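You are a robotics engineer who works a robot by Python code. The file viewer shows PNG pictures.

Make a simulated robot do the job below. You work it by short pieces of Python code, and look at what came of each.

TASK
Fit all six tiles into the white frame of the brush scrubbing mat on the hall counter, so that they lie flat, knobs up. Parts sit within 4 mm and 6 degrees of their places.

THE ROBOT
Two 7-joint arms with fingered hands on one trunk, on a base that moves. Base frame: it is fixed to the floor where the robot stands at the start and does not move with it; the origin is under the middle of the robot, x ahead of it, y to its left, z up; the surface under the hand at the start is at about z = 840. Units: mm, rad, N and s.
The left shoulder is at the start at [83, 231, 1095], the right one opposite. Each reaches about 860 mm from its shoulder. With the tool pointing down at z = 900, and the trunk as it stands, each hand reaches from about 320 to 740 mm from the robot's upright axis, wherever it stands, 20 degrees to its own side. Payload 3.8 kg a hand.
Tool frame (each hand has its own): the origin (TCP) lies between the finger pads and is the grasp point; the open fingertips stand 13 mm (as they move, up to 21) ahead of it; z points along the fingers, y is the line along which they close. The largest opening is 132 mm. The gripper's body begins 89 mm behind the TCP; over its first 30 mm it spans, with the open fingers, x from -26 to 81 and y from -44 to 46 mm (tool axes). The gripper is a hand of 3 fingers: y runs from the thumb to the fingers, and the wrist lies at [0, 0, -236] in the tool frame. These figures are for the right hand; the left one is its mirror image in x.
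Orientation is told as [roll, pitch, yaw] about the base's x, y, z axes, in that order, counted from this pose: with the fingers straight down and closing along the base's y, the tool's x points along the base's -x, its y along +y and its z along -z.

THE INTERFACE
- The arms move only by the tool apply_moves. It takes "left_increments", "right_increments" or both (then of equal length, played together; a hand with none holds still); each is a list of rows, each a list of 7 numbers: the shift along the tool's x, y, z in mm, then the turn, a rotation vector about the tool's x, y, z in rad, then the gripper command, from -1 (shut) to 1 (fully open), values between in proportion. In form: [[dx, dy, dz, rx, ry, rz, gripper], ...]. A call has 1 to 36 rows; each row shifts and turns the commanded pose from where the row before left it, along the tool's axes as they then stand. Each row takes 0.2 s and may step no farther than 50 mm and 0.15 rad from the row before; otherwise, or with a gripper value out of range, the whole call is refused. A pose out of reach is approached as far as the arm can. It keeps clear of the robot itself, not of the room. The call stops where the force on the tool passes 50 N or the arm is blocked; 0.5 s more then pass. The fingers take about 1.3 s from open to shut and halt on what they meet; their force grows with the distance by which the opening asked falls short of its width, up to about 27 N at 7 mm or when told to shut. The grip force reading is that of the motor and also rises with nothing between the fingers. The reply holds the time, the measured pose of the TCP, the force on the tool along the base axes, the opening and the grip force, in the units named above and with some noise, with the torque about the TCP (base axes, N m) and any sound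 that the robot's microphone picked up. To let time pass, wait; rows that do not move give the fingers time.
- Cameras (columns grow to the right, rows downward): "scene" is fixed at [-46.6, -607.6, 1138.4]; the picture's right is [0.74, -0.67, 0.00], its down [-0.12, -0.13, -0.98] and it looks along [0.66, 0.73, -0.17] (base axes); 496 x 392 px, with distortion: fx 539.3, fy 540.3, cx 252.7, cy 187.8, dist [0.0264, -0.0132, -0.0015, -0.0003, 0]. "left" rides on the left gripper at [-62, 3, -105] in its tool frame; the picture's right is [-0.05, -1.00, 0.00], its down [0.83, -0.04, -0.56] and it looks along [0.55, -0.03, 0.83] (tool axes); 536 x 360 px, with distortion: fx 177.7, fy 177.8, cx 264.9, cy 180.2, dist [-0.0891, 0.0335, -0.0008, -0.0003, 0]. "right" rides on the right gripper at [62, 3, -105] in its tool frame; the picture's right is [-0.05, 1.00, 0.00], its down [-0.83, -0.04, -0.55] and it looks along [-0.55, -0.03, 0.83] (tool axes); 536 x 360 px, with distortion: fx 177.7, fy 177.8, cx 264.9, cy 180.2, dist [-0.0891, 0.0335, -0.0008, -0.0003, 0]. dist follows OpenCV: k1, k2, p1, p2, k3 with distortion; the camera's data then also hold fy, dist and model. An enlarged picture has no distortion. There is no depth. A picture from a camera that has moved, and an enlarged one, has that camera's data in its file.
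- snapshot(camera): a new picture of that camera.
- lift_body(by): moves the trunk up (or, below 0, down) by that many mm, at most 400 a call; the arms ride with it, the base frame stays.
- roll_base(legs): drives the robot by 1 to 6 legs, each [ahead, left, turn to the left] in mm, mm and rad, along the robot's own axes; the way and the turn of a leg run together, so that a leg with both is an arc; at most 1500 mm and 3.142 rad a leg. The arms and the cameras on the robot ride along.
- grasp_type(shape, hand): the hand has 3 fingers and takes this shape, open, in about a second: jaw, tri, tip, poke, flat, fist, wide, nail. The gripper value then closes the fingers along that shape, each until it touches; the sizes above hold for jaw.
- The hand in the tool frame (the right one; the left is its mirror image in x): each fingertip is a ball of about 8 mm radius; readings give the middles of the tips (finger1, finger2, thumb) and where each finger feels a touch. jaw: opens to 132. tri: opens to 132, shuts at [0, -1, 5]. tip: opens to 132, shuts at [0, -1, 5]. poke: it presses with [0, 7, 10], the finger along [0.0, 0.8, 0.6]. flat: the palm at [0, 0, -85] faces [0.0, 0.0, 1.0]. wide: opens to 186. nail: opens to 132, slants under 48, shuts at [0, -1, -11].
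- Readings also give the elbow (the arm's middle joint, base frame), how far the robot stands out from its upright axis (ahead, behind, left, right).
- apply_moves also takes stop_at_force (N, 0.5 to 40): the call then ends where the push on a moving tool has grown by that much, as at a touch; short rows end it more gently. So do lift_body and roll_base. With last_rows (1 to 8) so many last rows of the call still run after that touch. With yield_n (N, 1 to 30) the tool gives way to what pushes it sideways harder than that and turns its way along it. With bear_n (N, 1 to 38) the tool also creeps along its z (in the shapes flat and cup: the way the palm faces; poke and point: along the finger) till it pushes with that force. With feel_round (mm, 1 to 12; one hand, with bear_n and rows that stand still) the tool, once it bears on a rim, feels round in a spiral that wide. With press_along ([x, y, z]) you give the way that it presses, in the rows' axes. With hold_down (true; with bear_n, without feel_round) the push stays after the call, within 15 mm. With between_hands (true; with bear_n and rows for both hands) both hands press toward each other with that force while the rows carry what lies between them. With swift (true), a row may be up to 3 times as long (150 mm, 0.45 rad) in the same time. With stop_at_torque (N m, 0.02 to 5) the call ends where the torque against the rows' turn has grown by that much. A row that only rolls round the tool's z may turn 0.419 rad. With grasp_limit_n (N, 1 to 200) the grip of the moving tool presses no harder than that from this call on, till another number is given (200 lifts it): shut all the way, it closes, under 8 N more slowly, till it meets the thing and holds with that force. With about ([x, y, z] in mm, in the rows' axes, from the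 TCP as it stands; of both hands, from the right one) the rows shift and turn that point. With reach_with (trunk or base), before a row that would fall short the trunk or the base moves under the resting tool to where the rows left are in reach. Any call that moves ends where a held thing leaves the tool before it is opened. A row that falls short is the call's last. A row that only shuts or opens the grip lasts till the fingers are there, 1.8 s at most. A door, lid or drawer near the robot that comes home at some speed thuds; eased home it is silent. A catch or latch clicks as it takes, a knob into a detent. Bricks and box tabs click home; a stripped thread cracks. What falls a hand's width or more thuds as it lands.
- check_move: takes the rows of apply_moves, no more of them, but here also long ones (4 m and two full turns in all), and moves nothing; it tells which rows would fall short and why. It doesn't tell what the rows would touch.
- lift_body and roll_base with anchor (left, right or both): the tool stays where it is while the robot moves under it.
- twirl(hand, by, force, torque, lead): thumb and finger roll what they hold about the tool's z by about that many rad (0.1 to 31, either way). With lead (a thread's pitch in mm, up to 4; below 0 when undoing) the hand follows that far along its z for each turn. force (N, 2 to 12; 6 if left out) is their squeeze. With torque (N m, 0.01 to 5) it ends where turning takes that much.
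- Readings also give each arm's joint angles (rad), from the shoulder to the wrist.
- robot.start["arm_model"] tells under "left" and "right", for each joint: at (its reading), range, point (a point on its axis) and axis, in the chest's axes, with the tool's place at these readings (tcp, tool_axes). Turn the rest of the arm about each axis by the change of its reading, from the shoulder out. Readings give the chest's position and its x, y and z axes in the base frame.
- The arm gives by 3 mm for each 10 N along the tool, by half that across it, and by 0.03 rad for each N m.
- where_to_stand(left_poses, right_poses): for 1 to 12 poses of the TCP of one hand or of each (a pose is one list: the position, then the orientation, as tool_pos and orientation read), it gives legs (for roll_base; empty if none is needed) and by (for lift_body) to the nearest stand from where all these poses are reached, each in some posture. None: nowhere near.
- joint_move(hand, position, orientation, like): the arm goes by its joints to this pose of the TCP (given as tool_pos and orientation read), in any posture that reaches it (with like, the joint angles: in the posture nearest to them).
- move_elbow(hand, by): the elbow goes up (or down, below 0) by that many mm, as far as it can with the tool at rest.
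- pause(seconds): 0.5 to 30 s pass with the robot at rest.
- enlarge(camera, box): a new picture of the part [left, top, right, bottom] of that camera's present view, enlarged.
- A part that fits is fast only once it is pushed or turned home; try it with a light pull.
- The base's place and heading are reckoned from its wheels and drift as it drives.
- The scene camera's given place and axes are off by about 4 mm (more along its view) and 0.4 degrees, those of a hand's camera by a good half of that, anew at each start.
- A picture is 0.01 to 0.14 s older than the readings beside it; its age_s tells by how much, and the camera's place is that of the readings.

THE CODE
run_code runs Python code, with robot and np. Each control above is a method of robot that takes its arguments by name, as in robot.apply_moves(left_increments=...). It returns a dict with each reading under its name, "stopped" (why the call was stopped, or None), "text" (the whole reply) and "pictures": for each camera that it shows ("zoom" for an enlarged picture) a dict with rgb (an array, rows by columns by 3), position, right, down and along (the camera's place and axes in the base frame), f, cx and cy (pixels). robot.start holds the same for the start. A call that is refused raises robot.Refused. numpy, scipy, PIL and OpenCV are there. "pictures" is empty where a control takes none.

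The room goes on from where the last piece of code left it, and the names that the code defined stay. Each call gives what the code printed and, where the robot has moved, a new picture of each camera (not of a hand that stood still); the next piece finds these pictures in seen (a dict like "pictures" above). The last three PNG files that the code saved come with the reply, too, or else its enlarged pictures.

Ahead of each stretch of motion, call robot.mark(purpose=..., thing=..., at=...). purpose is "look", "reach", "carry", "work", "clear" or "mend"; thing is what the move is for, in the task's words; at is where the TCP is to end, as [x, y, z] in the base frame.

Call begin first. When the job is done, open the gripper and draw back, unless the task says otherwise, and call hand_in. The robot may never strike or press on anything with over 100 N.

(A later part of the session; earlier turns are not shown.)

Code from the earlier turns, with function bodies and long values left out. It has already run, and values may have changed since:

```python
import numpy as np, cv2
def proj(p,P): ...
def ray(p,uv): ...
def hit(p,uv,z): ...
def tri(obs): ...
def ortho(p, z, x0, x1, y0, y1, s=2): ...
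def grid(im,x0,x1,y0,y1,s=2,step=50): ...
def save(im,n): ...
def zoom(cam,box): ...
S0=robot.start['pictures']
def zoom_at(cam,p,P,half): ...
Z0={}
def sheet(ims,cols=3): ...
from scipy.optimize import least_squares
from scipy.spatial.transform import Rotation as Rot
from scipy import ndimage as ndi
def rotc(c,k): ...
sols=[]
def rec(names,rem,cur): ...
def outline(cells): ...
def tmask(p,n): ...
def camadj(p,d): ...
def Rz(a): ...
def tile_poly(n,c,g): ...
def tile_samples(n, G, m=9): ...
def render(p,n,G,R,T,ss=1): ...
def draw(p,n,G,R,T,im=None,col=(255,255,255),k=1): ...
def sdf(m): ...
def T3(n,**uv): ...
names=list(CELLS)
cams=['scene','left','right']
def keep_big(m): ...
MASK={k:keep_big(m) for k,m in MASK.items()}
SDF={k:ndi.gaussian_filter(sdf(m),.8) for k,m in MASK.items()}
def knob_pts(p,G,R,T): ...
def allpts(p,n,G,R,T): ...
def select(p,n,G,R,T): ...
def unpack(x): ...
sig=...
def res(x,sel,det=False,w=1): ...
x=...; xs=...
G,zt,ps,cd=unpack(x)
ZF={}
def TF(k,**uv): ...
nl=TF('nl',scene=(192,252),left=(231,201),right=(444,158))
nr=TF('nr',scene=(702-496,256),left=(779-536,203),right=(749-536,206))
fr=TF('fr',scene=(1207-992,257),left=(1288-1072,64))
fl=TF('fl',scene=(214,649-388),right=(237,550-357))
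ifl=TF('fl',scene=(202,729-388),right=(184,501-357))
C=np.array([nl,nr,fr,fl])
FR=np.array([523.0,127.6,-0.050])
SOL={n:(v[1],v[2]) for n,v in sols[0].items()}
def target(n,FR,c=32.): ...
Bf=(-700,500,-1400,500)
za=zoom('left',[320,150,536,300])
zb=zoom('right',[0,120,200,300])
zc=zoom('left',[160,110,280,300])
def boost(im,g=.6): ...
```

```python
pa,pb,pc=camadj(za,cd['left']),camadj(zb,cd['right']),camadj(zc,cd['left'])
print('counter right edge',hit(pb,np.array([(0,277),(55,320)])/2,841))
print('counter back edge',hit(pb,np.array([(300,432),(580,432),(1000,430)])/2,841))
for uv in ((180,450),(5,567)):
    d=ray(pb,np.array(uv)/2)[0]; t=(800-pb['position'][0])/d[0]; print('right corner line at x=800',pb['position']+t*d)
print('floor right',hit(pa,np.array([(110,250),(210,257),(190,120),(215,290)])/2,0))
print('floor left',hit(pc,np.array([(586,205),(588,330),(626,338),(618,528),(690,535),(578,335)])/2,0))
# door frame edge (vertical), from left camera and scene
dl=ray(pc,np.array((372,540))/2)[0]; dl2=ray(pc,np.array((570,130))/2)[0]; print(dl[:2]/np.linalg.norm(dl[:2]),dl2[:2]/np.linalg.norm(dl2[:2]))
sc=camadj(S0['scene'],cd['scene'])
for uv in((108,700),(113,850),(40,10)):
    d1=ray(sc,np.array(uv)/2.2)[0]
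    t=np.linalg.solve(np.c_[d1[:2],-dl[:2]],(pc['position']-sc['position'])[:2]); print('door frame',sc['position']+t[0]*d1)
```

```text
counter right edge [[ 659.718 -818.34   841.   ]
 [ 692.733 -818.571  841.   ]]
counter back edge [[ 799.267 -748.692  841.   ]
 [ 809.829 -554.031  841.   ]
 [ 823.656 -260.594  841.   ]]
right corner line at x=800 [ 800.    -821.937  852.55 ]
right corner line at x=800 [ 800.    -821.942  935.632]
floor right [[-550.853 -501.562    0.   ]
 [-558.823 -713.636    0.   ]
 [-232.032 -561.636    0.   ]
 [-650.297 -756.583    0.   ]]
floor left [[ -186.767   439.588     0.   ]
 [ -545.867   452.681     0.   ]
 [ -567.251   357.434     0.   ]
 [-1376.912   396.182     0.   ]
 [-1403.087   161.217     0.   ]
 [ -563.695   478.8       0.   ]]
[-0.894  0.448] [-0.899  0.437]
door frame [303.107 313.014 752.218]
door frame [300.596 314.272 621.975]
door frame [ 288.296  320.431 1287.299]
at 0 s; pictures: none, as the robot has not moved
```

```python
AM=robot.start['arm_model']
def fk(q,hand='left',chest=None):
    m=AM[hand]; R=np.eye(3); t=np.zeros(3); pts=[]
    for i in range(7):
        a=np.array(m['axis'][i]); a=a/np.linalg.norm(a); p=np.array(m['point'][i])
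        pts.append(R@p+t)
        Ri=Rot.from_rotvec(a*(q[i]-m['at'][i])).as_matrix()
        t=R@(p-Ri@p)+t; R=R@Ri
    P=R@np.array(m['tcp'])+t; Rt=R@np.array(m['tool_axes']).T
    cp,ca=chest; ca=np.array(ca).T
    return ca@P+cp,ca@Rt,np.array(pts)@ca.T+cp
R0=np.diag([-1.,1,-1])
def Rof(o): return Rot.from_euler('xyz',o).as_matrix()@R0
ch0=(np.array(robot.start['chest position']),robot.start['chest axes'])
q0=np.array(robot.start['left_joint angles'])
P,Rt,pts=fk(q0,'left',ch0); print(P,Rt,pts)
lo,hi=np.array(AM['left']['range']).T
def ik(P,R,q,chest,w=.5,ez=None,qref=None):
    qref=q if qref is None else qref
    def f(x):
        p,r,pts=fk(x,'left',chest)
        e=np.r_[p-P,300*Rot.from_matrix(r@R.T).as_rotvec(),w*(x-qref)]
        return e if ez is None else np.r_[e,.01*(pts[3][2]-ez)]
    o=least_squares(f,np.clip(q,lo+1e-4,hi-1e-4),bounds=(lo,hi),max_nfev=60); p,r,pts=fk(o.x,'left',chest)
    return o.x,np.linalg.norm(o.fun[:6]),pts[3]
ch1=(ch0[0]+[35,-290,0],ch0[1])
way=[('start',[478,-80,1135],0)]
for n,yw in (('purple',1.2),('teal',.3),('blue',.3),('orange',.3),('yellow',.3),('pink',-1.6)):
    t=target(n,FR); d=(t[2]-ps[n][2]+np.pi)%(2*np.pi)-np.pi
    if n=='yellow': d-=np.pi
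    way+= [(n,[*ps[n][:2],870],yw),(n+' place',[*t[:2],873],yw+d)]
q=q0.copy()
for (a,Pa,ya),(b,Pb,yb) in zip(way,way[1:]):
    emax=0;ymax=-1e9
    for s in np.linspace(0,1,9)[1:]:
        q,e,el=ik(np.array(Pa)*(1-s)+np.array(Pb)*s,Rof([0,0,ya*(1-s)+yb*s]),q,ch1); emax=max(e,emax); ymax=max(ymax,el[1])
    print(b,round(yb,2),q,round(emax,1),el.round())
```

```text
[ 441.748  209.572 1135.054] [[-1.    -0.     0.001]
 [-0.     1.    -0.001]
 [-0.001 -0.001 -1.   ]] [[  58.758  173.9   1065.394]
 [  82.371  231.298 1095.606]
 [ 134.09   158.186 1132.164]
 [ 271.977    6.855 1231.723]
 [ 338.501   58.477 1285.23 ]
 [ 441.579  209.812 1371.368]
 [ 441.655  209.756 1316.359]]
purple 1.2 [ 2.091  0.354  1.848  0.864 -1.615 -1.593  2.002] 0.0 [ 446.  -57. 1099.]
purple place -1.75 [ 2.252  0.08   1.921  1.757 -1.686 -1.504 -1.521] 0.0 [ 428. -156. 1126.]
teal 0.3 [ 2.337 -0.366  1.919  2.181 -1.628 -1.572  0.541] 0.0 [ 356. -280. 1104.]
teal place -1.07 [ 2.18   0.23   1.898  1.398 -1.678 -1.538 -0.653] 0.0 [ 441. -104. 1116.]
blue 0.3 [ 2.235 -0.101  1.898  1.269 -1.626 -1.575  1.174] 0.0 [ 409. -206. 1103.]
blue place -1.27 [ 2.258 -0.028  1.924  1.59  -1.668 -1.535 -0.772] 0.0 [ 417. -188. 1117.]
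orange 0.3 [ 2.846 -0.401  2.566  1.947 -1.832 -1.289  1.108] 29.4 [ 281. -316. 1204.]
orange place -1.07 [ 2.712  0.161  2.43   1.98  -2.013 -0.997 -0.716] 11.7 [ 375. -167. 1260.]
yellow 0.3 [ 2.684 -0.374  2.475  1.548 -1.869 -1.306  1.393] 0.0 [ 313. -304. 1176.]
yellow place -1.07 [ 2.684  0.346  2.38   1.924 -2.087 -0.957 -0.82 ] 0.0 [ 387. -107. 1269.]
pink -1.6 [ 2.709 -0.111  2.566  1.68  -2.013 -1.128 -0.738] 0.0 [ 350. -246. 1222.]
pink place 0.07 [ 2.443  0.372  2.16   1.718 -1.934 -1.211  0.229] 0.0 [ 423.  -81. 1204.]
at 0 s; pictures: none, as the robot has not moved
```

```python
robot.mark(purpose='reach',thing='purple tile',at=[478,-75,1135])
r=robot.roll_base(legs=[[35,-285,0]])
print(r['text'])
```

```text
t: 3.4
left_tool_pos: [478.3, -72.6, 1134.5]
left_orientation: [0.0, 0.0, -0.002]
left_wrist_force: [-0.3, -0.4, 0.4]
left_wrist_torque: [-0.02, 0.02, -0.01]
left_width: 132.2
left_finger_force: 0.0
left_shape: jaw
left_fingertips: [[-12.3, 73.9, 5.2], [11.9, 73.7, 5.1], [-0.2, -74.6, 3.4]]
left_joint angles: [2.765, -0.284, 1.684, 1.703, -2.075, -2.011, 0.599]
left_elbow: [309.6, -273.8, 1231.5]
right_tool_pos: [559.0, -412.0, 1047.3]
right_orientation: [-0.001, -0.002, 0.002]
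right_wrist_force: [-0.2, -0.2, 0.0]
right_wrist_torque: [0.01, -0.01, 0.01]
right_width: 132.0
right_finger_force: 0.0
right_shape: jaw
right_fingertips: [[11.7, 74.2, 4.9], [-12.4, 73.9, 5.2], [-0.1, -74.6, 4.2]]
right_joint angles: [2.082, 0.946, -0.932, 1.52, -1.398, 2.011, 2.683]
right_elbow: [412.6, -636.9, 1150.8]
trunk travel left (down, up): [-375.0, 107.0]
robot x, y, heading: [33.9, -280.9, -0.0]
stands out: [572.0, 280.0, 313.0, 433.0]
chest position: [77.0, -281.8, 1073.3]
chest axes: [[0.8929, 0.0013, -0.4503], [-0.0013, 1.0, 0.0003], [0.4503, 0.0003, 0.8929]]
at 3 s; pictures: scene, right, left
```

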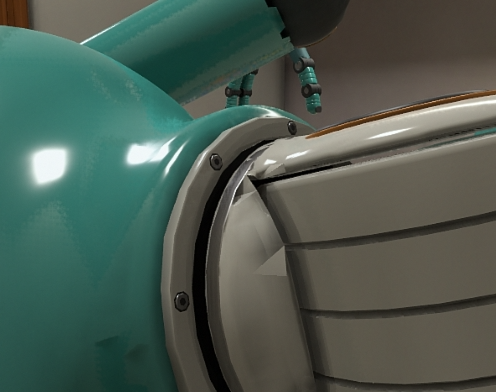

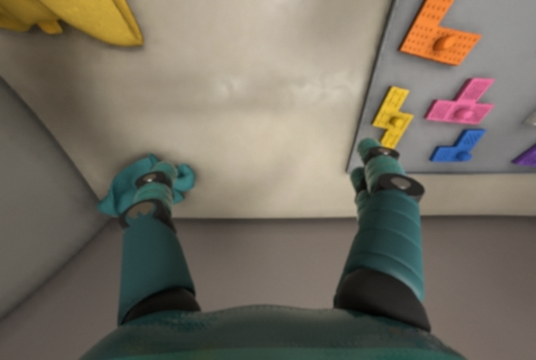

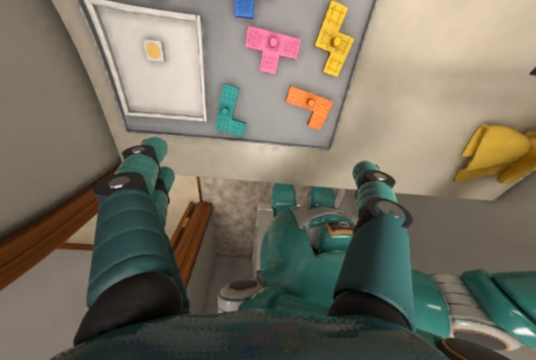

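```python
def cadj(p,d):
    A=np.c_[p['right'],p['down'],p['along']]
    return camadj(p,np.r_[A@d[:3],A@d[3:]])
def tocam(p,d):
    A=np.c_[p['right'],p['down'],p['along']]; return np.r_[A.T@d[:3],A.T@d[3:]]
MT={c:tocam(S0[c],cd[c]) for c in cams}
def zoom_pts(cam,p,P,pad=4):
    uv,z=proj(p,P); H,W=p['rgb'].shape[:2]
    d=P-p['position']; rr=np.hypot(d@p['right'],d@p['down'])/z
    ok=(z>5)&(rr<2.6)
    if ok.sum()<2: return None
    uv=uv[ok]
    l,t=np.maximum(uv.min(0)-pad,0); r,b=np.minimum(uv.max(0)+pad,[W,H])
    if r-l<14 or b-t<14: return None
    return zoom(cam,[int(l),int(t),int(np.ceil(r)),int(np.ceil(b))])
def tile_box(n,R,T,m=7):
    V=tile_poly(n,32,-m); return np.concatenate([np.c_[V,np.full(len(V),z)] for z in(-10,3)]+[[[0,0,20]]])@R.T+T
class V:  # one enlarged view of one tile
    def __init__(s,n,cam,p,ep):
        s.n,s.cam,s.p,s.ep=n,cam,p,ep
        s.m=tmask(p,n); s.sdf=ndi.gaussian_filter(sdf(s.m),.8) if s.m.any() else None
VW=[]
for (n,c),m in MASK.items():
    v=V(n,c,Z0[n,c],0); v.m=m; v.sdf=SDF[n,c]; VW.append(v)
S1=dict(seen)
for c,ns in (('left',['teal','orange','pink','yellow','blue']),('right',['orange','pink','yellow','blue','purple'])):
    for n in ns:
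        p=zoom_pts(c,S1[c],tile_box(n,Rz(ps[n][2]),np.r_[ps[n][:2],zt]))
        if p is not None: VW.append(V(n,c,p,1))
def rob(v,fs): return np.sign(v)*fs*np.sqrt(np.log1p((v/fs)**2))
def tres(v,p,G,R,T,s,sc):
    P,ty=allpts(p,v.n,G,R,T); uv,z=proj(p,P[s]@R.T+T)
    return ndi.map_coordinates(v.sdf,[uv[:,1],uv[:,0]],order=1,mode='nearest')*sc
def vstate(x,v):
    G,zt,ps,mt=unpack(x); R=Rz(ps[v.n][2]);T=np.r_[ps[v.n][:2],zt]
    if v.ep==1:
        D=Rz(x[44]); T=D@(T-[520,0,0])+[520+x[42],x[43],x[45]]; R=D@R
    return cadj(v.p,mt[v.cam]),G,R,T
def res2(x,fs):
    r=[rob(tres(v,*vstate(x,v),v.s,v.sc)/.5,fs) for v in VW]
    r+= [x[24:42]/np.concatenate([sig[c] for c in cams])*2,x[42:46]/[10,10,.02,.3]]
    return np.concatenate(r)
x2=np.r_[x[:24],np.concatenate([MT[c] for c in cams]),0,0,0,0]
xs2=np.r_[xs,1,1,.003,1]
for fs in (10,4,2,1,1):
    for v in VW:
        p,G,R,T=vstate(x2,v); v.s=select(p,v.n,G,R,T); v.sc=(T-p['position'])@p['along']/p['f']
    x2=least_squares(res2,x2,args=(fs,),x_scale=xs2,max_nfev=12).x
G,zt,ps0,MT=unpack(x2); print(G,zt,MT,x2[42:])
print([(v.n,v.cam,v.ep,round(float(np.median(np.abs(tres(v,*vstate(x2,v),v.s,v.sc)))),2)) for v in VW])
def drift(p):
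    D=Rz(x2[44]); T=D@(np.r_[p[:2],0]-[520,0,0])+[520+x2[42],x2[43],0]; return np.r_[T[:2],p[2]+x2[44]]
ps={n:drift(ps0[n]) for n in names}; zt+=x2[45]
cors=[tri([(cadj(ZF[k,c],MT[c]),uv) for c,uv in d.items()])[0] for k,d in (('nl',dict(scene=(192,252),left=(231,201),right=(444,158))),('nr',dict(scene=(206,256),left=(243,203),right=(213,206))),('fr',dict(scene=(215,257),left=(216,64))),('blk',dict(scene=(212.5,261.5),left=(247,196),right=(221,198))))]
print(cors)
FR=drift(np.r_[(cors[0][:2]+cors[2][:2])/2,-.050]); print(ps,zt,FR)
save(sheet([draw(vstate(x2,v)[0],v.n,*vstate(x2,v)[1:]) for v in VW if v.ep==1]),'fit1.png')
```

```text
{'c': np.float64(32.12214147655878), 'g': np.float64(0.6965259053661396), 'h': np.float64(9.369805072259139), 'kr': np.float64(7.468834183902379), 'kh': np.float64(16.564104930143014)} 854.9659363764279 {'scene': array([ 2.671, -0.477, -0.78 ,  0.013,  0.006, -0.001]), 'left': array([-0.215, -1.63 ,  0.862,  0.005,  0.008, -0.003]), 'right': array([ 0.233, -0.177, -2.02 , -0.003,  0.002,  0.008])} [-0.401  4.508  0.007  0.404]
[('teal', 'scene', 0, 0.12), ('teal', 'left', 0, 0.38), ('teal', 'right', 0, 0.45), ('orange', 'scene', 0, 0.17), ('orange', 'left', 0, 0.13), ('orange', 'right', 0, 0.2), ('pink', 'scene', 0, 0.27), ('pink', 'left', 0, 0.41), ('pink', 'right', 0, 0.32), ('yellow', 'scene', 0, 0.25), ('yellow', 'left', 0, 0.52), ('yellow', 'right', 0, 0.2), ('blue', 'scene', 0, 0.16), ('blue', 'right', 0, 0.2), ('purple', 'scene', 0, 0.58), ('purple', 'right', 0, 25.79), ('teal', 'left', 1, 0.15), ('orange', 'left', 1, 0.14), ('pink', 'left', 1, 0.29), ('yellow', 'left', 1, 0.32), ('blue', 'left', 1, 0.25), ('orange', 'right', 1, 0.25), ('pink', 'right', 1, 0.11), ('yellow', 'right', 1, 0.36), ('blue', 'right', 1, 0.12), ('purple', 'right',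 1, 0.16)]
[array([441.81, 218.84, 859.96]), array([432.94 ,  44.445, 859.489]), array([607.417,  35.556, 859.038]), array([556.686, 125.821, 859.701])]
{'teal': array([457.444,   5.8  ,  -0.246]), 'orange': array([ 483.538, -164.737,   -0.248]), 'pink': array([577.442, -82.481,  -0.148]), 'yellow': array([ 586.264, -191.485,   -0.243]), 'blue': array([658.803, -33.056,  -0.051]), 'purple': array([683.384, 135.319,  -0.222])} 855.3695249326335 [523.294 131.737  -0.043]
at 3 s; pictures: fit1.png
```

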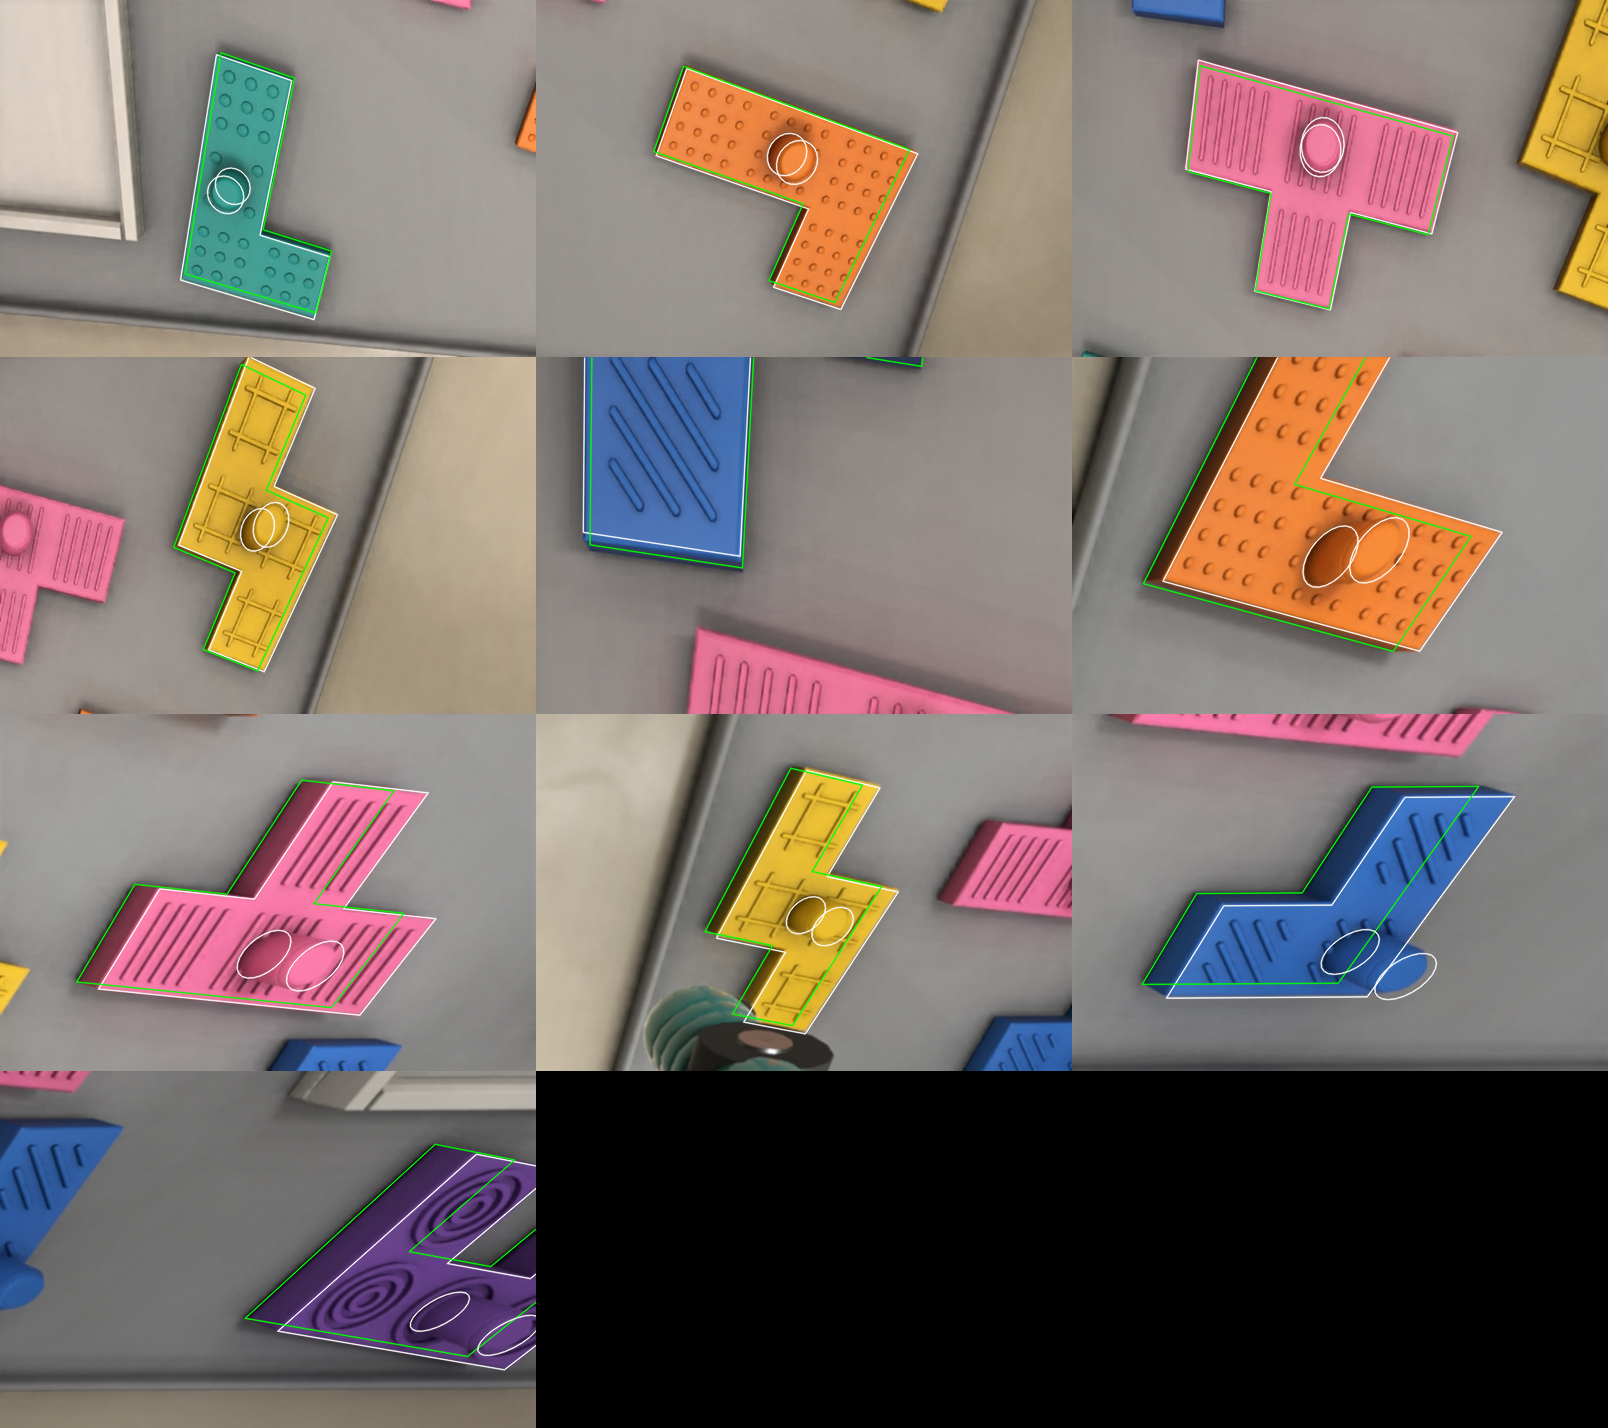

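```python
for v in VW:
    if v.cam=='left': print(v.ep,v.p['position'],v.p['right'],v.p['along'],v.p['age_s'])
print(S0['left']['position'],S1['left']['position'],S1['left']['right'],S1['left']['along'])
rr=[robot.snapshot(camera='left') for _ in range(4)]
for a in rr: print({k:a[k] for k in a if k in('t','left_tool_pos','left_orientation')},a['pictures']['left']['position'],a['pictures']['left']['along'])
print(rr[0]['text'])
```

```text
0 [ 502.4  212.8 1239.8] [ 0.051 -0.999 -0.   ] [-0.556 -0.029 -0.831] 0.041
0 [ 502.4  212.8 1239.8] [ 0.051 -0.999 -0.   ] [-0.556 -0.029 -0.831] 0.041
0 [ 502.4  212.8 1239.8] [ 0.051 -0.999 -0.   ] [-0.556 -0.029 -0.831] 0.041
0 [ 502.4  212.8 1239.8] [ 0.051 -0.999 -0.   ] [-0.556 -0.029 -0.831] 0.041
1 [ 539.5  -67.9 1241.1] [ 0.052 -0.999  0.001] [-0.555 -0.03  -0.832] 0.037
1 [ 539.5  -67.9 1241.1] [ 0.052 -0.999  0.001] [-0.555 -0.03  -0.832] 0.037
1 [ 539.5  -67.9 1241.1] [ 0.052 -0.999  0.001] [-0.555 -0.03  -0.832] 0.037
1 [ 539.5  -67.9 1241.1] [ 0.052 -0.999  0.001] [-0.555 -0.03  -0.832] 0.037
1 [ 539.5  -67.9 1241.1] [ 0.052 -0.999  0.001] [-0.555 -0.03  -0.832] 0.037
[ 502.4  212.8 1239.8] [ 539.5  -67.9 1241.1] [ 0.052 -0.999  0.001] [-0.555 -0.03  -0.832]
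{} [ 539.5  -67.9 1241.1] [-0.555 -0.03  -0.832]
{} [ 539.5  -67.9 1241.1] [-0.555 -0.03  -0.832]
{} [ 539.5  -67.9 1241.1] [-0.555 -0.03  -0.832]
{} [ 539.5  -67.9 1241.1] [-0.555 -0.03  -0.832]
taken
at 3 s; pictures: none, as the robot has not moved
```

```python
ST={'r':r,'g':1.0}
def cur():
    r=ST['r']; return np.array(r['left_tool_pos'],float),Rof(r['left_orientation'])
def yawof(R): M=R@R0.T; return np.arctan2(M[1,0],M[0,0])
def gcmd(w): return float(np.clip(2*w/132-1,-1,1))
def rows_from(poses,P,R):
    rows=[]
    for p,r_,g in poses:
        rows.append([float(a) for a in np.r_[R.T@(p-P),Rot.from_matrix(R.T@r_).as_rotvec(),g]]); P,R=p,r_
    return rows
def plan(way,g1=None,v=38,wv=.14,blend=25,start=None,gspan=(0,1),Rend=None):
    # way: list of [x,y,z,yaw]; rounded polyline, eased at both ends
    P,R=cur() if start is None else start
    y0=yawof(R); y0+=2*np.pi*np.round((ST.get('yaw',y0)-y0)/(2*np.pi))
    tilt0=Rot.from_matrix(R@Rof([0,0,y0]).T).as_rotvec()
    tilt1=np.zeros(3) if Rend is None else Rend
    W=np.array([np.r_[P,y0]]+[np.array(w,float) for w in way])
    def cost(d): return np.maximum(np.linalg.norm(d[:,:3],axis=1)/v,np.abs(d[:,3])/wv)
    pts=[W[0]]
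    for i in range(1,len(W)-1):
        a,b=W[i-1]-W[i],W[i+1]-W[i]
        fa=min(.5,blend/max(np.linalg.norm(a[:3]),1e-6)); fb=min(.5,blend/max(np.linalg.norm(b[:3]),1e-6))
        for t in np.linspace(0,1,12): pts.append(W[i]+a*fa*(1-t)**2+b*fb*t**2)
    pts.append(W[-1]); pts=np.array(pts)
    s=np.r_[0,np.cumsum(cost(np.diff(pts,axis=0))+1e-9)]; L=s[-1]
    n=int(np.ceil(L))
    while True:
        k=np.arange(n); w=np.minimum(1,np.minimum((k+1)/3,(n-k)/3.5))
        if w.sum()>=L: break
        n+=1
    u=np.cumsum(w)/w.sum(); g0=ST['g']; g1=g0 if g1 is None else g1
    poses=[]
    for a in u:
        q=np.array([np.interp(a*L,s,pts[:,j]) for j in range(4)])
        f=np.clip((a-gspan[0])/(gspan[1]-gspan[0]),0,1)
        poses.append((q[:3],Rot.from_rotvec(tilt0*(1-a)+tilt1*a).as_matrix()@Rof([0,0,q[3]]),g0+(g1-g0)*f))
    return rows_from(poses,P,R),W[-1][3]
def show(r):
    print('t',r['t'],'stop',r['stopped'],'pos',r['left_tool_pos'],'ori',r['left_orientation'],'F',r['left_wrist_force'],'T',r['left_wrist_torque'],'w',r['left_width'],'gf',r['left_finger_force'])
    print('  tips',r['left_fingertips'],'q',r['left_joint angles'],'elbow',r['left_elbow'],'chest',r['chest position'])
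    known=('t:','left_tool','left_ori','left_wrist','left_width','left_finger_force','left_shape','left_fingertips','left_joint','left_elbow','right_','trunk','robot x','stands','chest')
    ex=[l for l in r['text'].split('\n') if not l.startswith(known)]
    if ex: print('  ',ex)
def run(rows,yaw=None,**kw):
    r=robot.apply_moves(left_increments=rows,**kw); ST['r']=r; ST['g']=rows[-1][6]
    if yaw is not None: ST['yaw']=yaw
    show(r); return r
rows,yw=plan([[660,112,965,-1.55],[683,134,912,-1.7]],g1=gcmd(28),gspan=(0,.8),blend=60)
print(len(rows)); c=robot.check_move(left_increments=rows); print(c['text'])
```

```text
15
every row is in reach
left fingertips at the last pose, as now bent (base frame): [[754.0, 115.0, 907.0], [757.0, 139.0, 907.0], [608.0, 146.0, 908.0]]
at 3 s; pictures: scene
```

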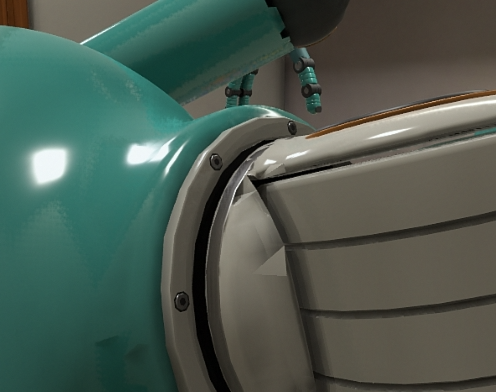

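```python
robot.mark(purpose='reach',thing='purple tile',at=[683,134,871])
r=run(rows,yw)
```

```text
t 6.9 stop None pos [681.4, 137.1, 911.2] ori [-0.001, 0.0, -1.698] F [0.5, -1.3, 0.2] T [-0.05, -0.02, 0.0] w 27.7 gf 0.1
  tips [[-12.0, 21.8, 4.5], [12.5, 22.0, 4.9], [0.0, -22.6, 4.4]] q [2.224, 0.419, 2.032, 0.815, -1.857, -1.557, -0.855] elbow [440.0, -42.6, 1147.8] chest [77.4, -281.7, 1075.2]
   ["left joints allow a turn about the tool's z of: [2.269, -3.84]"]
at 7 s; pictures: scene, left
```

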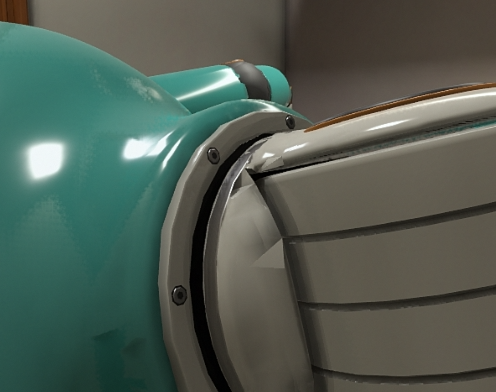

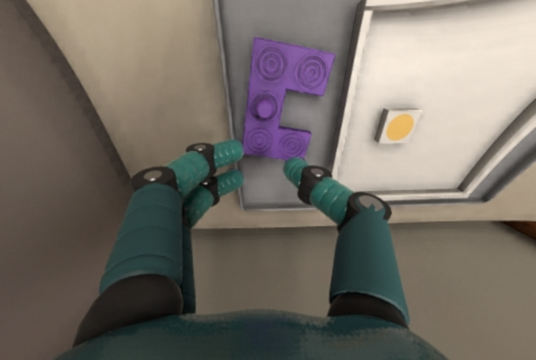

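```python
CT=[]
def camtool(r,p):
    P,R=np.array(r['left_tool_pos']),Rof(r['left_orientation']); A=np.c_[p['right'],p['down'],p['along']]
    return R.T@(p['position']-P),R.T@A
for a,p in ((robot.start,S0['left']),(r,r['pictures']['left']),(r,seen['left'])):
    print(*camtool(a,p),p['position'],p['age_s'],sep='\n')
G.update(c=32.,g=.65,h=9.3,kr=7.45,kh=16.5)
def fit_tile(n,p,R,T,dof=4,fss=(8,4,2,1,1),G=G,prior=None,bad=None):
    v=V(n,'left',p,2)
    xx=np.zeros(6)
    def st(xx):
        d=np.zeros(6); d[:len(xx)]=xx
        return Rot.from_rotvec([d[4],d[5],d[3]]).as_matrix()@R,T+d[:3]
    xx=np.zeros(dof)
    hsv=cv2.cvtColor(cv2.GaussianBlur(p['rgb'],(0,0),.7),cv2.COLOR_RGB2HSV)
    for fs in fss:
        R1,T1=st(xx); s=select(p,n,G,R1,T1); sc=(T1-p['position'])@p['along']/p['f']
        P,ty=allpts(p,n,G,R1,T1)
        if bad is not None:
            uv,_=proj(p,P@R1.T+T1); s&=ndi.map_coordinates(bad.astype(float),[uv[:,1],uv[:,0]],order=0,mode='nearest')<.5
        def f(xx):
            e=rob(tres(v,p,G,*st(xx),s,sc)/.3,fs)
            return e if prior is None else np.r_[e,xx/np.array(prior)[:dof]]
        xx=least_squares(f,xx,x_scale=np.r_[1,1,1,.02,.02,.02][:dof],max_nfev=25).x
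    R1,T1=st(xx); e=tres(v,p,G,R1,T1,s,sc)
    return R1,T1,e,s
pl_=cadj(seen['left'],MT['left'])
p=cadj(zoom_pts('left',seen['left'],tile_box('purple',Rz(ps['purple'][2]),np.r_[ps['purple'][:2],zt])),MT['left'])
for dof in (4,6):
    R1,T1,e,s=fit_tile('purple',p,Rz(ps['purple'][2]),np.r_[ps['purple'][:2],zt],dof)
    print(T1,Rot.from_matrix(R1).as_euler('xyz'),np.median(np.abs(e)),len(e))
save(draw(p,'purple',G,R1,T1,cv2.resize(p['rgb'],None,fx=2,fy=2,interpolation=cv2.INTER_CUBIC),k=2),'t.png')
def mosaic(base,P,step=110,cam='left',mt=None):
    uv,z=proj(base,P); H,W=base['rgb'].shape[:2]
    d=P-base['position']; ok=(z>5)&(np.hypot(d@base['right'],d@base['down'])/z<2.6); uv=uv[ok]
    l,t=np.maximum(uv.min(0)-4,0); r_,b=np.minimum(uv.max(0)+4,[W,H])
    nx=int(np.ceil((r_-l)/step/1.4)); ny=int(np.ceil((b-t)/step)); out=[]
    for i in range(nx):
        for j in range(ny):
            bx=[l+(r_-l)*i/nx-8,t+(b-t)*j/ny-8,l+(r_-l)*(i+1)/nx+8,t+(b-t)*(j+1)/ny+8]
            bx=[int(np.clip(a,0,m)) for a,m in zip(bx,(W,H,W,H))]
            out.append(cadj(zoom(cam,bx),MT[cam]))
    return out
def sample(ps_,P):
    # colour of world points from the best enlarged picture
    out=np.zeros((len(P),3),np.float32); best=np.zeros(len(P))
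    for p in ps_:
        uv,z=proj(p,P); H,W=p['rgb'].shape[:2]
        m=np.minimum(np.minimum(uv[:,0],W-1-uv[:,0]),np.minimum(uv[:,1],H-1-uv[:,1])); m[z<5]=-1
        k=m>best
        if k.any():
            for c in range(3): out[k,c]=ndi.map_coordinates(p['rgb'][...,c].astype(np.float32),[uv[k,1],uv[k,0]],order=1)
            best[k]=m[k]
    return out,best>0
def fortho(ps_,F,z,half=100,s=5):
    a=half-(np.arange(int(2*half*s))+.5)/s; X,Y=np.meshgrid(a,a,indexing='ij')
    P=np.c_[X.ravel(),Y.ravel(),np.zeros(X.size)]@Rz(F[2]).T+[F[0],F[1],z]
    return sample(ps_,P)[0].reshape(X.shape+(3,)).astype(np.uint8)
def fdraw(im,half=100,s=5):
    im=im.copy()
    def f(P): return np.round(((half-np.array(P,float)[:,::-1])*s-.5)*16).astype(np.int32)
    for h in(87.7,80.7): cv2.polylines(im,[f([(h,h),(h,-h),(-h,-h),(-h,h)])],True,(255,0,0),1,cv2.LINE_AA,4)
    h=15.2; cv2.polylines(im,[f([(32+h,h),(32+h,-h),(32-h,-h),(32-h,h)])],True,(255,0,0),1,cv2.LINE_AA,4)
    return im
def fpts(F,z=858,h=95):
    a=np.linspace(-h,h,9); return np.array([[u,w,0] for u in a for w in a])@Rz(F[2]).T+[F[0],F[1],z]
MZ=mosaic(seen['left'],fpts(FR)); print(len(MZ))
save(fdraw(fortho(MZ,FR,T1[2]+4)),'f.png')
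```

```text
Traceback (most recent call last):
  File "code20", line 6, in <module>
    for a,p in ((robot.start,S0['left']),(r,r['pictures']['left']),(r,seen['left'])):
                                            ~~~~~~~~~~~~~^^^^^^^^
KeyError: 'left'
at 7 s; pictures: none, as the robot has not moved
```

```python
print(r['pictures'].keys())
for a,p in ((robot.start,S0['left']),(r,seen['left'])):
    print(*camtool(a,p),p['position'],p['age_s'],sep='\n')
G.update(c=32.,g=.65,h=9.3,kr=7.45,kh=16.5)
def fit_tile(n,p,R,T,dof=4,fss=(8,4,2,1,1),G=G,prior=None,bad=None):
    v=V(n,'left',p,2)
    def st(xx):
        d=np.zeros(6); d[:len(xx)]=xx
        return Rot.from_rotvec([d[4],d[5],d[3]]).as_matrix()@R,T+d[:3]
    xx=np.zeros(dof)
    for fs in fss:
        R1,T1=st(xx); s=select(p,n,G,R1,T1); sc=(T1-p['position'])@p['along']/p['f']
        P,ty=allpts(p,n,G,R1,T1)
        if bad is not None:
            uv,_=proj(p,P@R1.T+T1); s&=ndi.map_coordinates(bad.astype(float),[uv[:,1],uv[:,0]],order=0,mode='nearest')<.5
        def f(xx):
            e=rob(tres(v,p,G,*st(xx),s,sc)/.3,fs)
            return e if prior is None else np.r_[e,xx/np.array(prior)[:dof]]
        xx=least_squares(f,xx,x_scale=np.r_[1,1,1,.02,.02,.02][:dof],max_nfev=25).x
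    R1,T1=st(xx); e=tres(v,p,G,R1,T1,s,sc)
    return R1,T1,e,s
def mosaic(base,P,step=110,cam='left'):
    uv,z=proj(base,P); H,W=base['rgb'].shape[:2]
    d=P-base['position']; ok=(z>5)&(np.hypot(d@base['right'],d@base['down'])/z<2.6); uv=uv[ok]
    l,t=np.maximum(uv.min(0)-4,0); r_,b=np.minimum(uv.max(0)+4,[W,H])
    nx=int(np.ceil((r_-l)/step/1.4)); ny=int(np.ceil((b-t)/step)); out=[]
    for i in range(nx):
        for j in range(ny):
            bx=[l+(r_-l)*i/nx-8,t+(b-t)*j/ny-8,l+(r_-l)*(i+1)/nx+8,t+(b-t)*(j+1)/ny+8]
            bx=[int(np.clip(a,0,m)) for a,m in zip(bx,(W,H,W,H))]
            out.append(zoom(cam,bx))
    return out
def sample(ps_,P):
    out=np.zeros((len(P),3),np.float32); best=np.zeros(len(P))
    for p in ps_:
        uv,z=proj(p,P); H,W=p['rgb'].shape[:2]
        m=np.minimum(np.minimum(uv[:,0],W-1-uv[:,0]),np.minimum(uv[:,1],H-1-uv[:,1])); m[z<5]=-1
        k=m>best
        if k.any():
            for c in range(3): out[k,c]=ndi.map_coordinates(p['rgb'][...,c].astype(np.float32),[uv[k,1],uv[k,0]],order=1)
            best[k]=m[k]
    return out,best>0
def fortho(ps_,F,z,half=100,s=5):
    a=half-(np.arange(int(2*half*s))+.5)/s; X,Y=np.meshgrid(a,a,indexing='ij')
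    P=np.c_[X.ravel(),Y.ravel(),np.zeros(X.size)]@Rz(F[2]).T+[F[0],F[1],z]
    return sample(ps_,P)[0].reshape(X.shape+(3,)).astype(np.uint8)
def fdraw(im,half=100,s=5):
    im=im.copy()
    def f(P): return np.round(((half-np.array(P,float)[:,::-1])*s-.5)*16).astype(np.int32)
    for h in(87.7,80.7): cv2.polylines(im,[f([(h,h),(h,-h),(-h,-h),(-h,h)])],True,(255,0,0),1,cv2.LINE_AA,4)
    h=15.2; cv2.polylines(im,[f([(32+h,h),(32+h,-h),(32-h,-h),(32-h,h)])],True,(255,0,0),1,cv2.LINE_AA,4)
    return im
def fpts(F,z=858,h=95):
    a=np.linspace(-h,h,9); return np.array([[u,w,0] for u in a for w in a])@Rz(F[2]).T+[F[0],F[1],z]
S2=seen['left']
zp2=zoom_pts('left',S2,tile_box('purple',Rz(ps['purple'][2]),np.r_[ps['purple'][:2],zt])); p=cadj(zp2,MT['left'])
for dof in (4,6):
    R1,T1,e,s=fit_tile('purple',p,Rz(ps['purple'][2]),np.r_[ps['purple'][:2],zt],dof)
    print(T1,Rot.from_matrix(R1).as_euler('xyz'),np.median(np.abs(e)),len(e))
MZ2=mosaic(S2,fpts(FR)); print(len(MZ2))
save(draw(p,'purple',G,R1,T1,cv2.resize(p['rgb'],None,fx=2,fy=2,interpolation=cv2.INTER_CUBIC),k=2),'t.png')
save(fdraw(fortho([cadj(a,MT['left']) for a in MZ2],FR,T1[2]+4)),'f.png')
```

```text
dict_keys([])
[ -59.594    2.819 -104.9  ]
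[[-0.053  0.83   0.556]
 [-0.999 -0.044 -0.03 ]
 [ 0.    -0.556  0.831]]
[ 502.4  212.8 1239.8]
0.041
[ -62.752    3.484 -105.604]
[[-0.053  0.831  0.554]
 [-0.999 -0.045 -0.029]
 [ 0.001 -0.555  0.832]]
[ 677.    74.4 1016.8]
0.036
[693.6   118.607 824.431] [ 0.     0.    -0.665] 6.691243147679836 96
[689.201 125.823 807.075] [-1.317  0.036 -0.232] 0.057675966912400525 88
4
at 7 s; pictures: t.png, f.png
```

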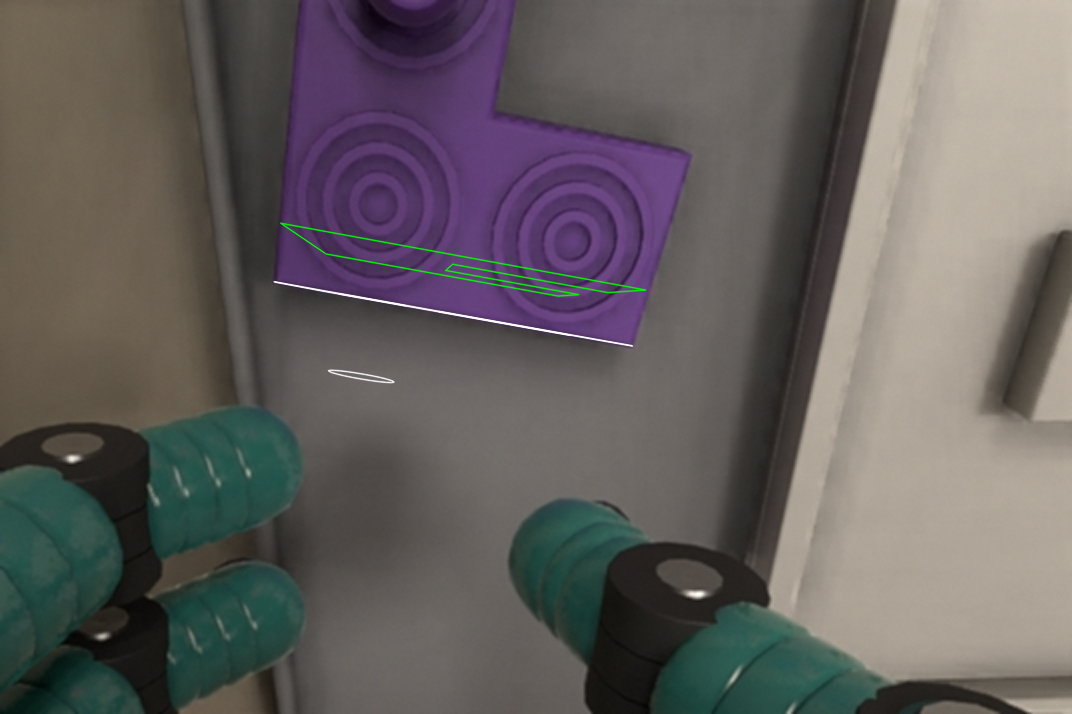

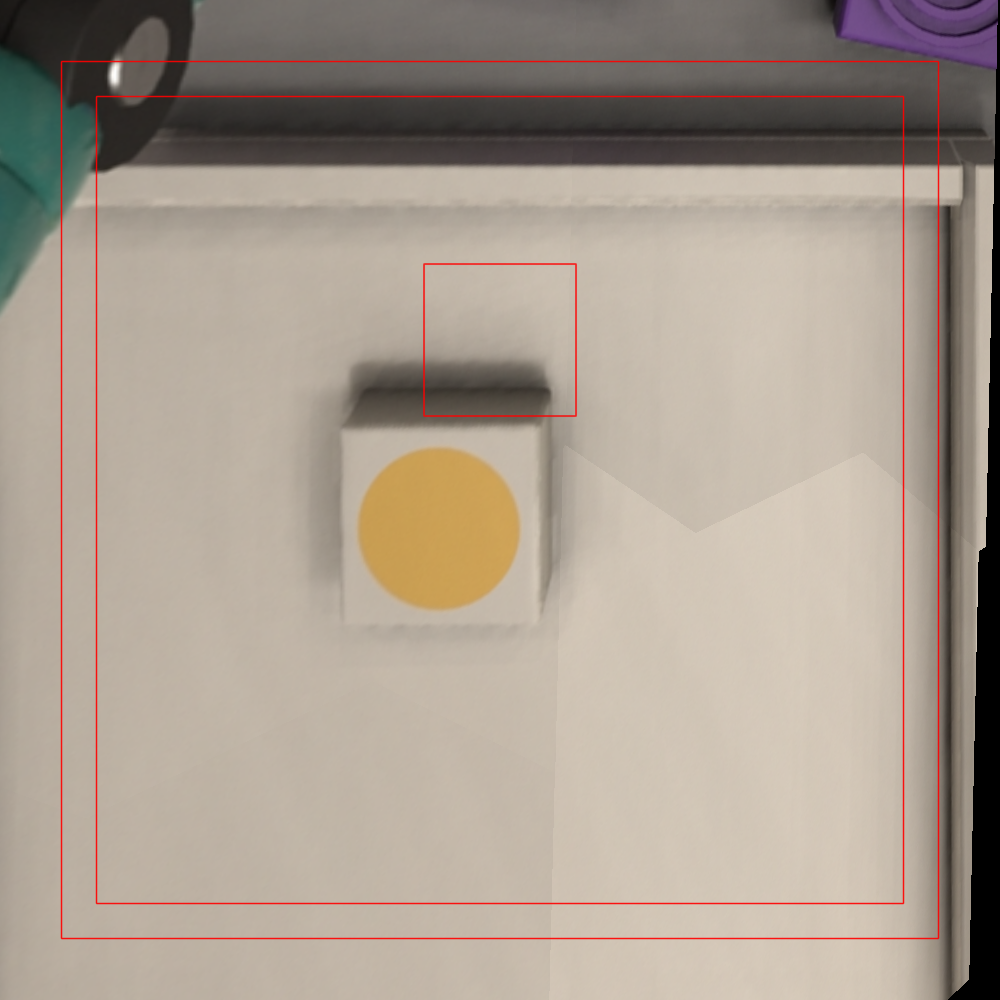

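```python
k=hit(cadj(S2,MT['left']),(264,107),zt)[0]; print(k)
zp2=zoom_pts('left',S2,tile_box('purple',Rz(ps['purple'][2]),k,12)); p=cadj(zp2,MT['left'])
for dof in (4,6):
    R1,T1,e,s=fit_tile('purple',p,Rz(ps['purple'][2]),k,dof)
    print(T1,Rot.from_matrix(R1).as_euler('xyz'),np.median(np.abs(e)),len(e))
save(draw(p,'purple',G,R1,T1,cv2.resize(p['rgb'],None,fx=2,fy=2,interpolation=cv2.INTER_CUBIC),k=2),'t.png')
save(fdraw(fortho([cadj(a,MT['left']) for a in MZ2],FR,859)),'f.png')
SR=robot.snapshot(camera='right')['pictures']['right']
save(cv2.resize(np.hstack([S1['right']['rgb'][:220,330:],SR['rgb'][:220,330:]]),None,fx=3,fy=3,interpolation=cv2.INTER_CUBIC),'rr.png')
```

```text
[679.015 103.934 855.37 ]
[685.007 101.945 848.038] [ 0.     0.    -0.205] 4.824030283942995 78
[686.82  100.406 838.582] [ 0.073  0.237 -0.227] 6.34872109164447 107
at 7 s; pictures: t.png, f.png, rr.png
```

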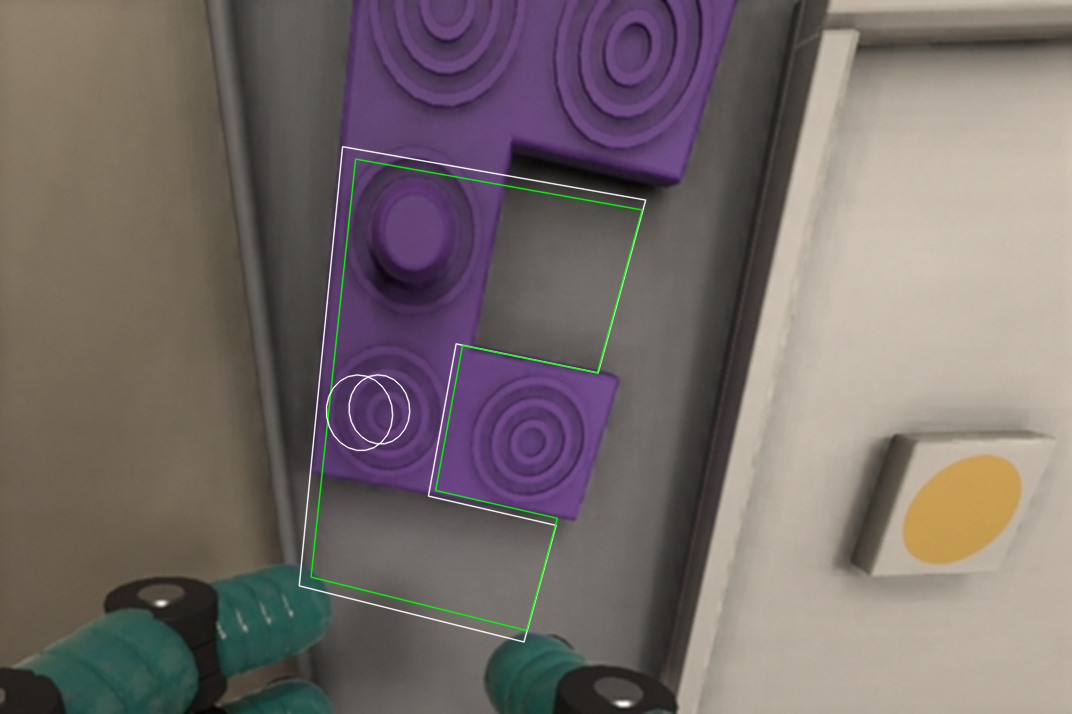

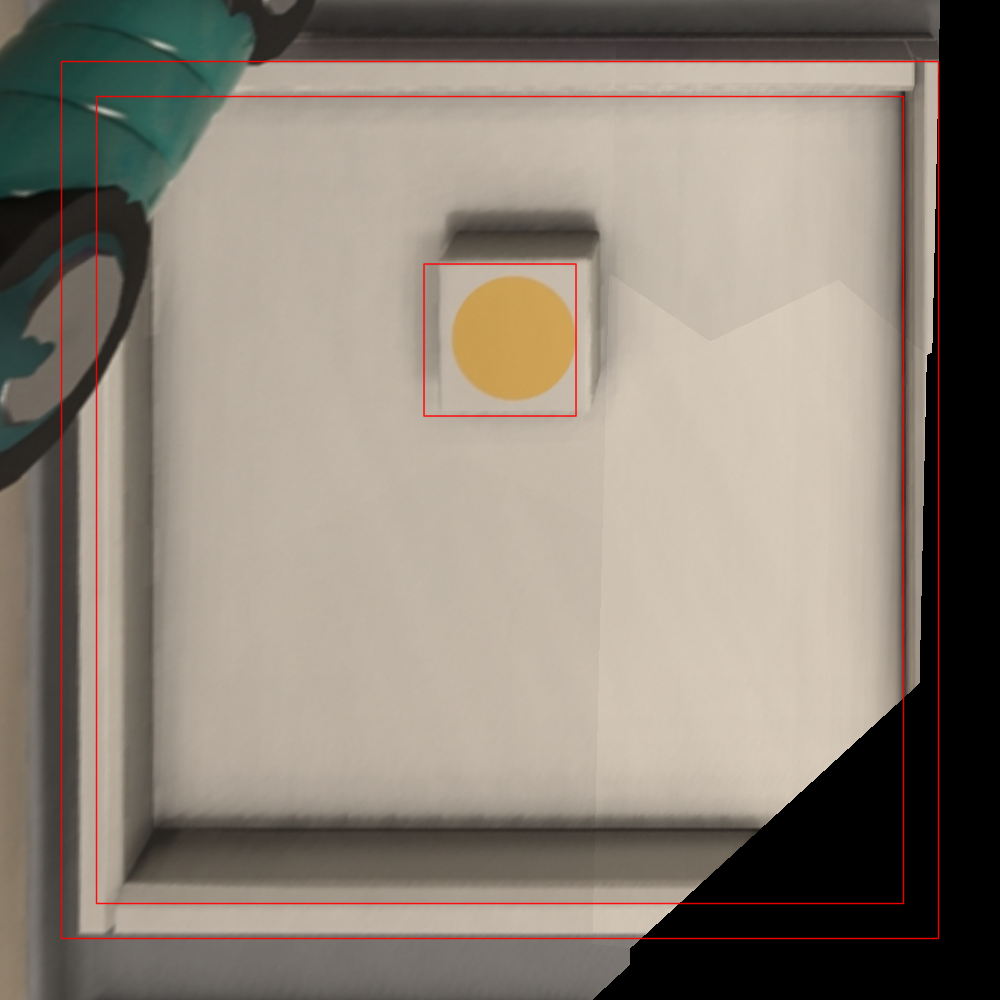

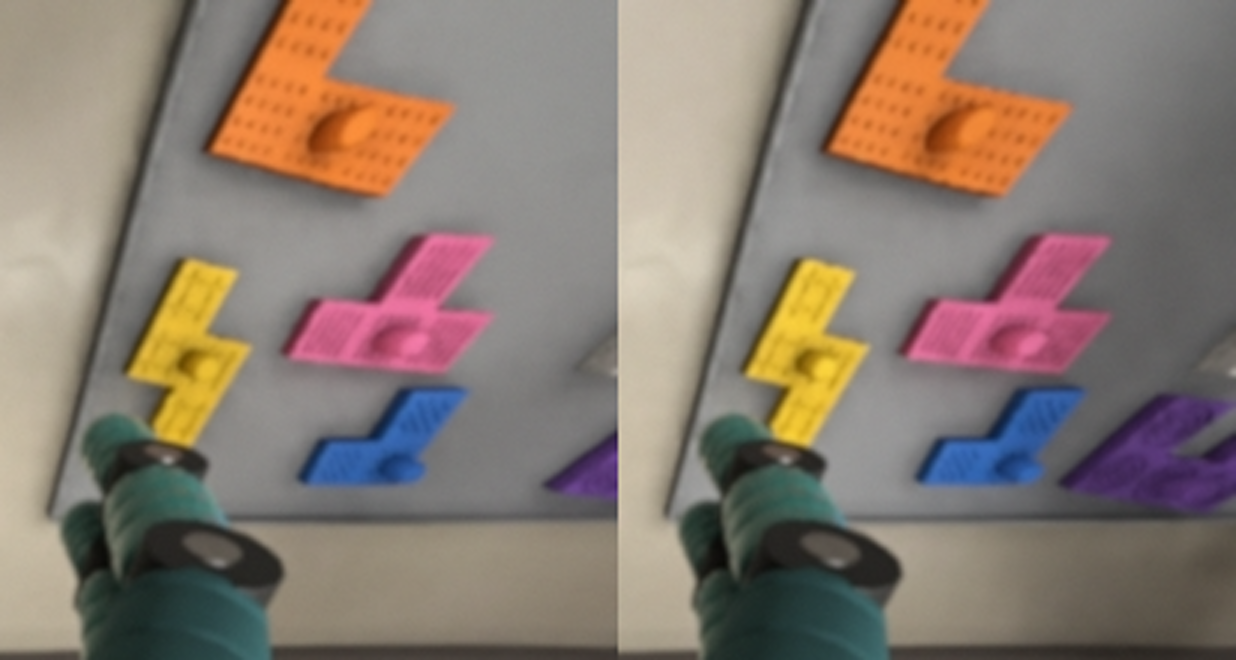

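```python
def snap(c='left'): return robot.snapshot(camera=c)['pictures'][c]
S3=snap(); print(S3['position'],S3['along'])
k=np.array([677,70,zt])
zp3=zoom_pts('left',S3,tile_box('purple',Rz(ps['purple'][2]),k,12)); p=cadj(zp3,MT['left'])
for dof in (4,6):
    R1,T1,e,s=fit_tile('purple',p,Rz(ps['purple'][2]),k,dof)
    print(T1,Rot.from_matrix(R1).as_euler('xyz'),np.median(np.abs(e)),len(e))
save(draw(p,'purple',G,R1,T1,cv2.resize(p['rgb'],None,fx=2,fy=2,interpolation=cv2.INTER_CUBIC),k=2),'t.png')
save(np.hstack([S2['rgb'],S3['rgb']]),'ll.png')
SR2=snap('right')
save(cv2.resize(np.hstack([SR['rgb'][:220,330:],SR2['rgb'][:220,330:]]),None,fx=3,fy=3,interpolation=cv2.INTER_CUBIC),'rr.png')
```

```text
[ 677.2   74.4 1016.7] [ 0.041  0.554 -0.832]
[676.445  67.882 852.966] [ 0.     0.    -0.246] 0.09680185578604973 65
[676.509  68.06  852.644] [-0.008  0.009 -0.244] 0.09024207105774831 66
at 7 s; pictures: t.png, ll.png, rr.png
```

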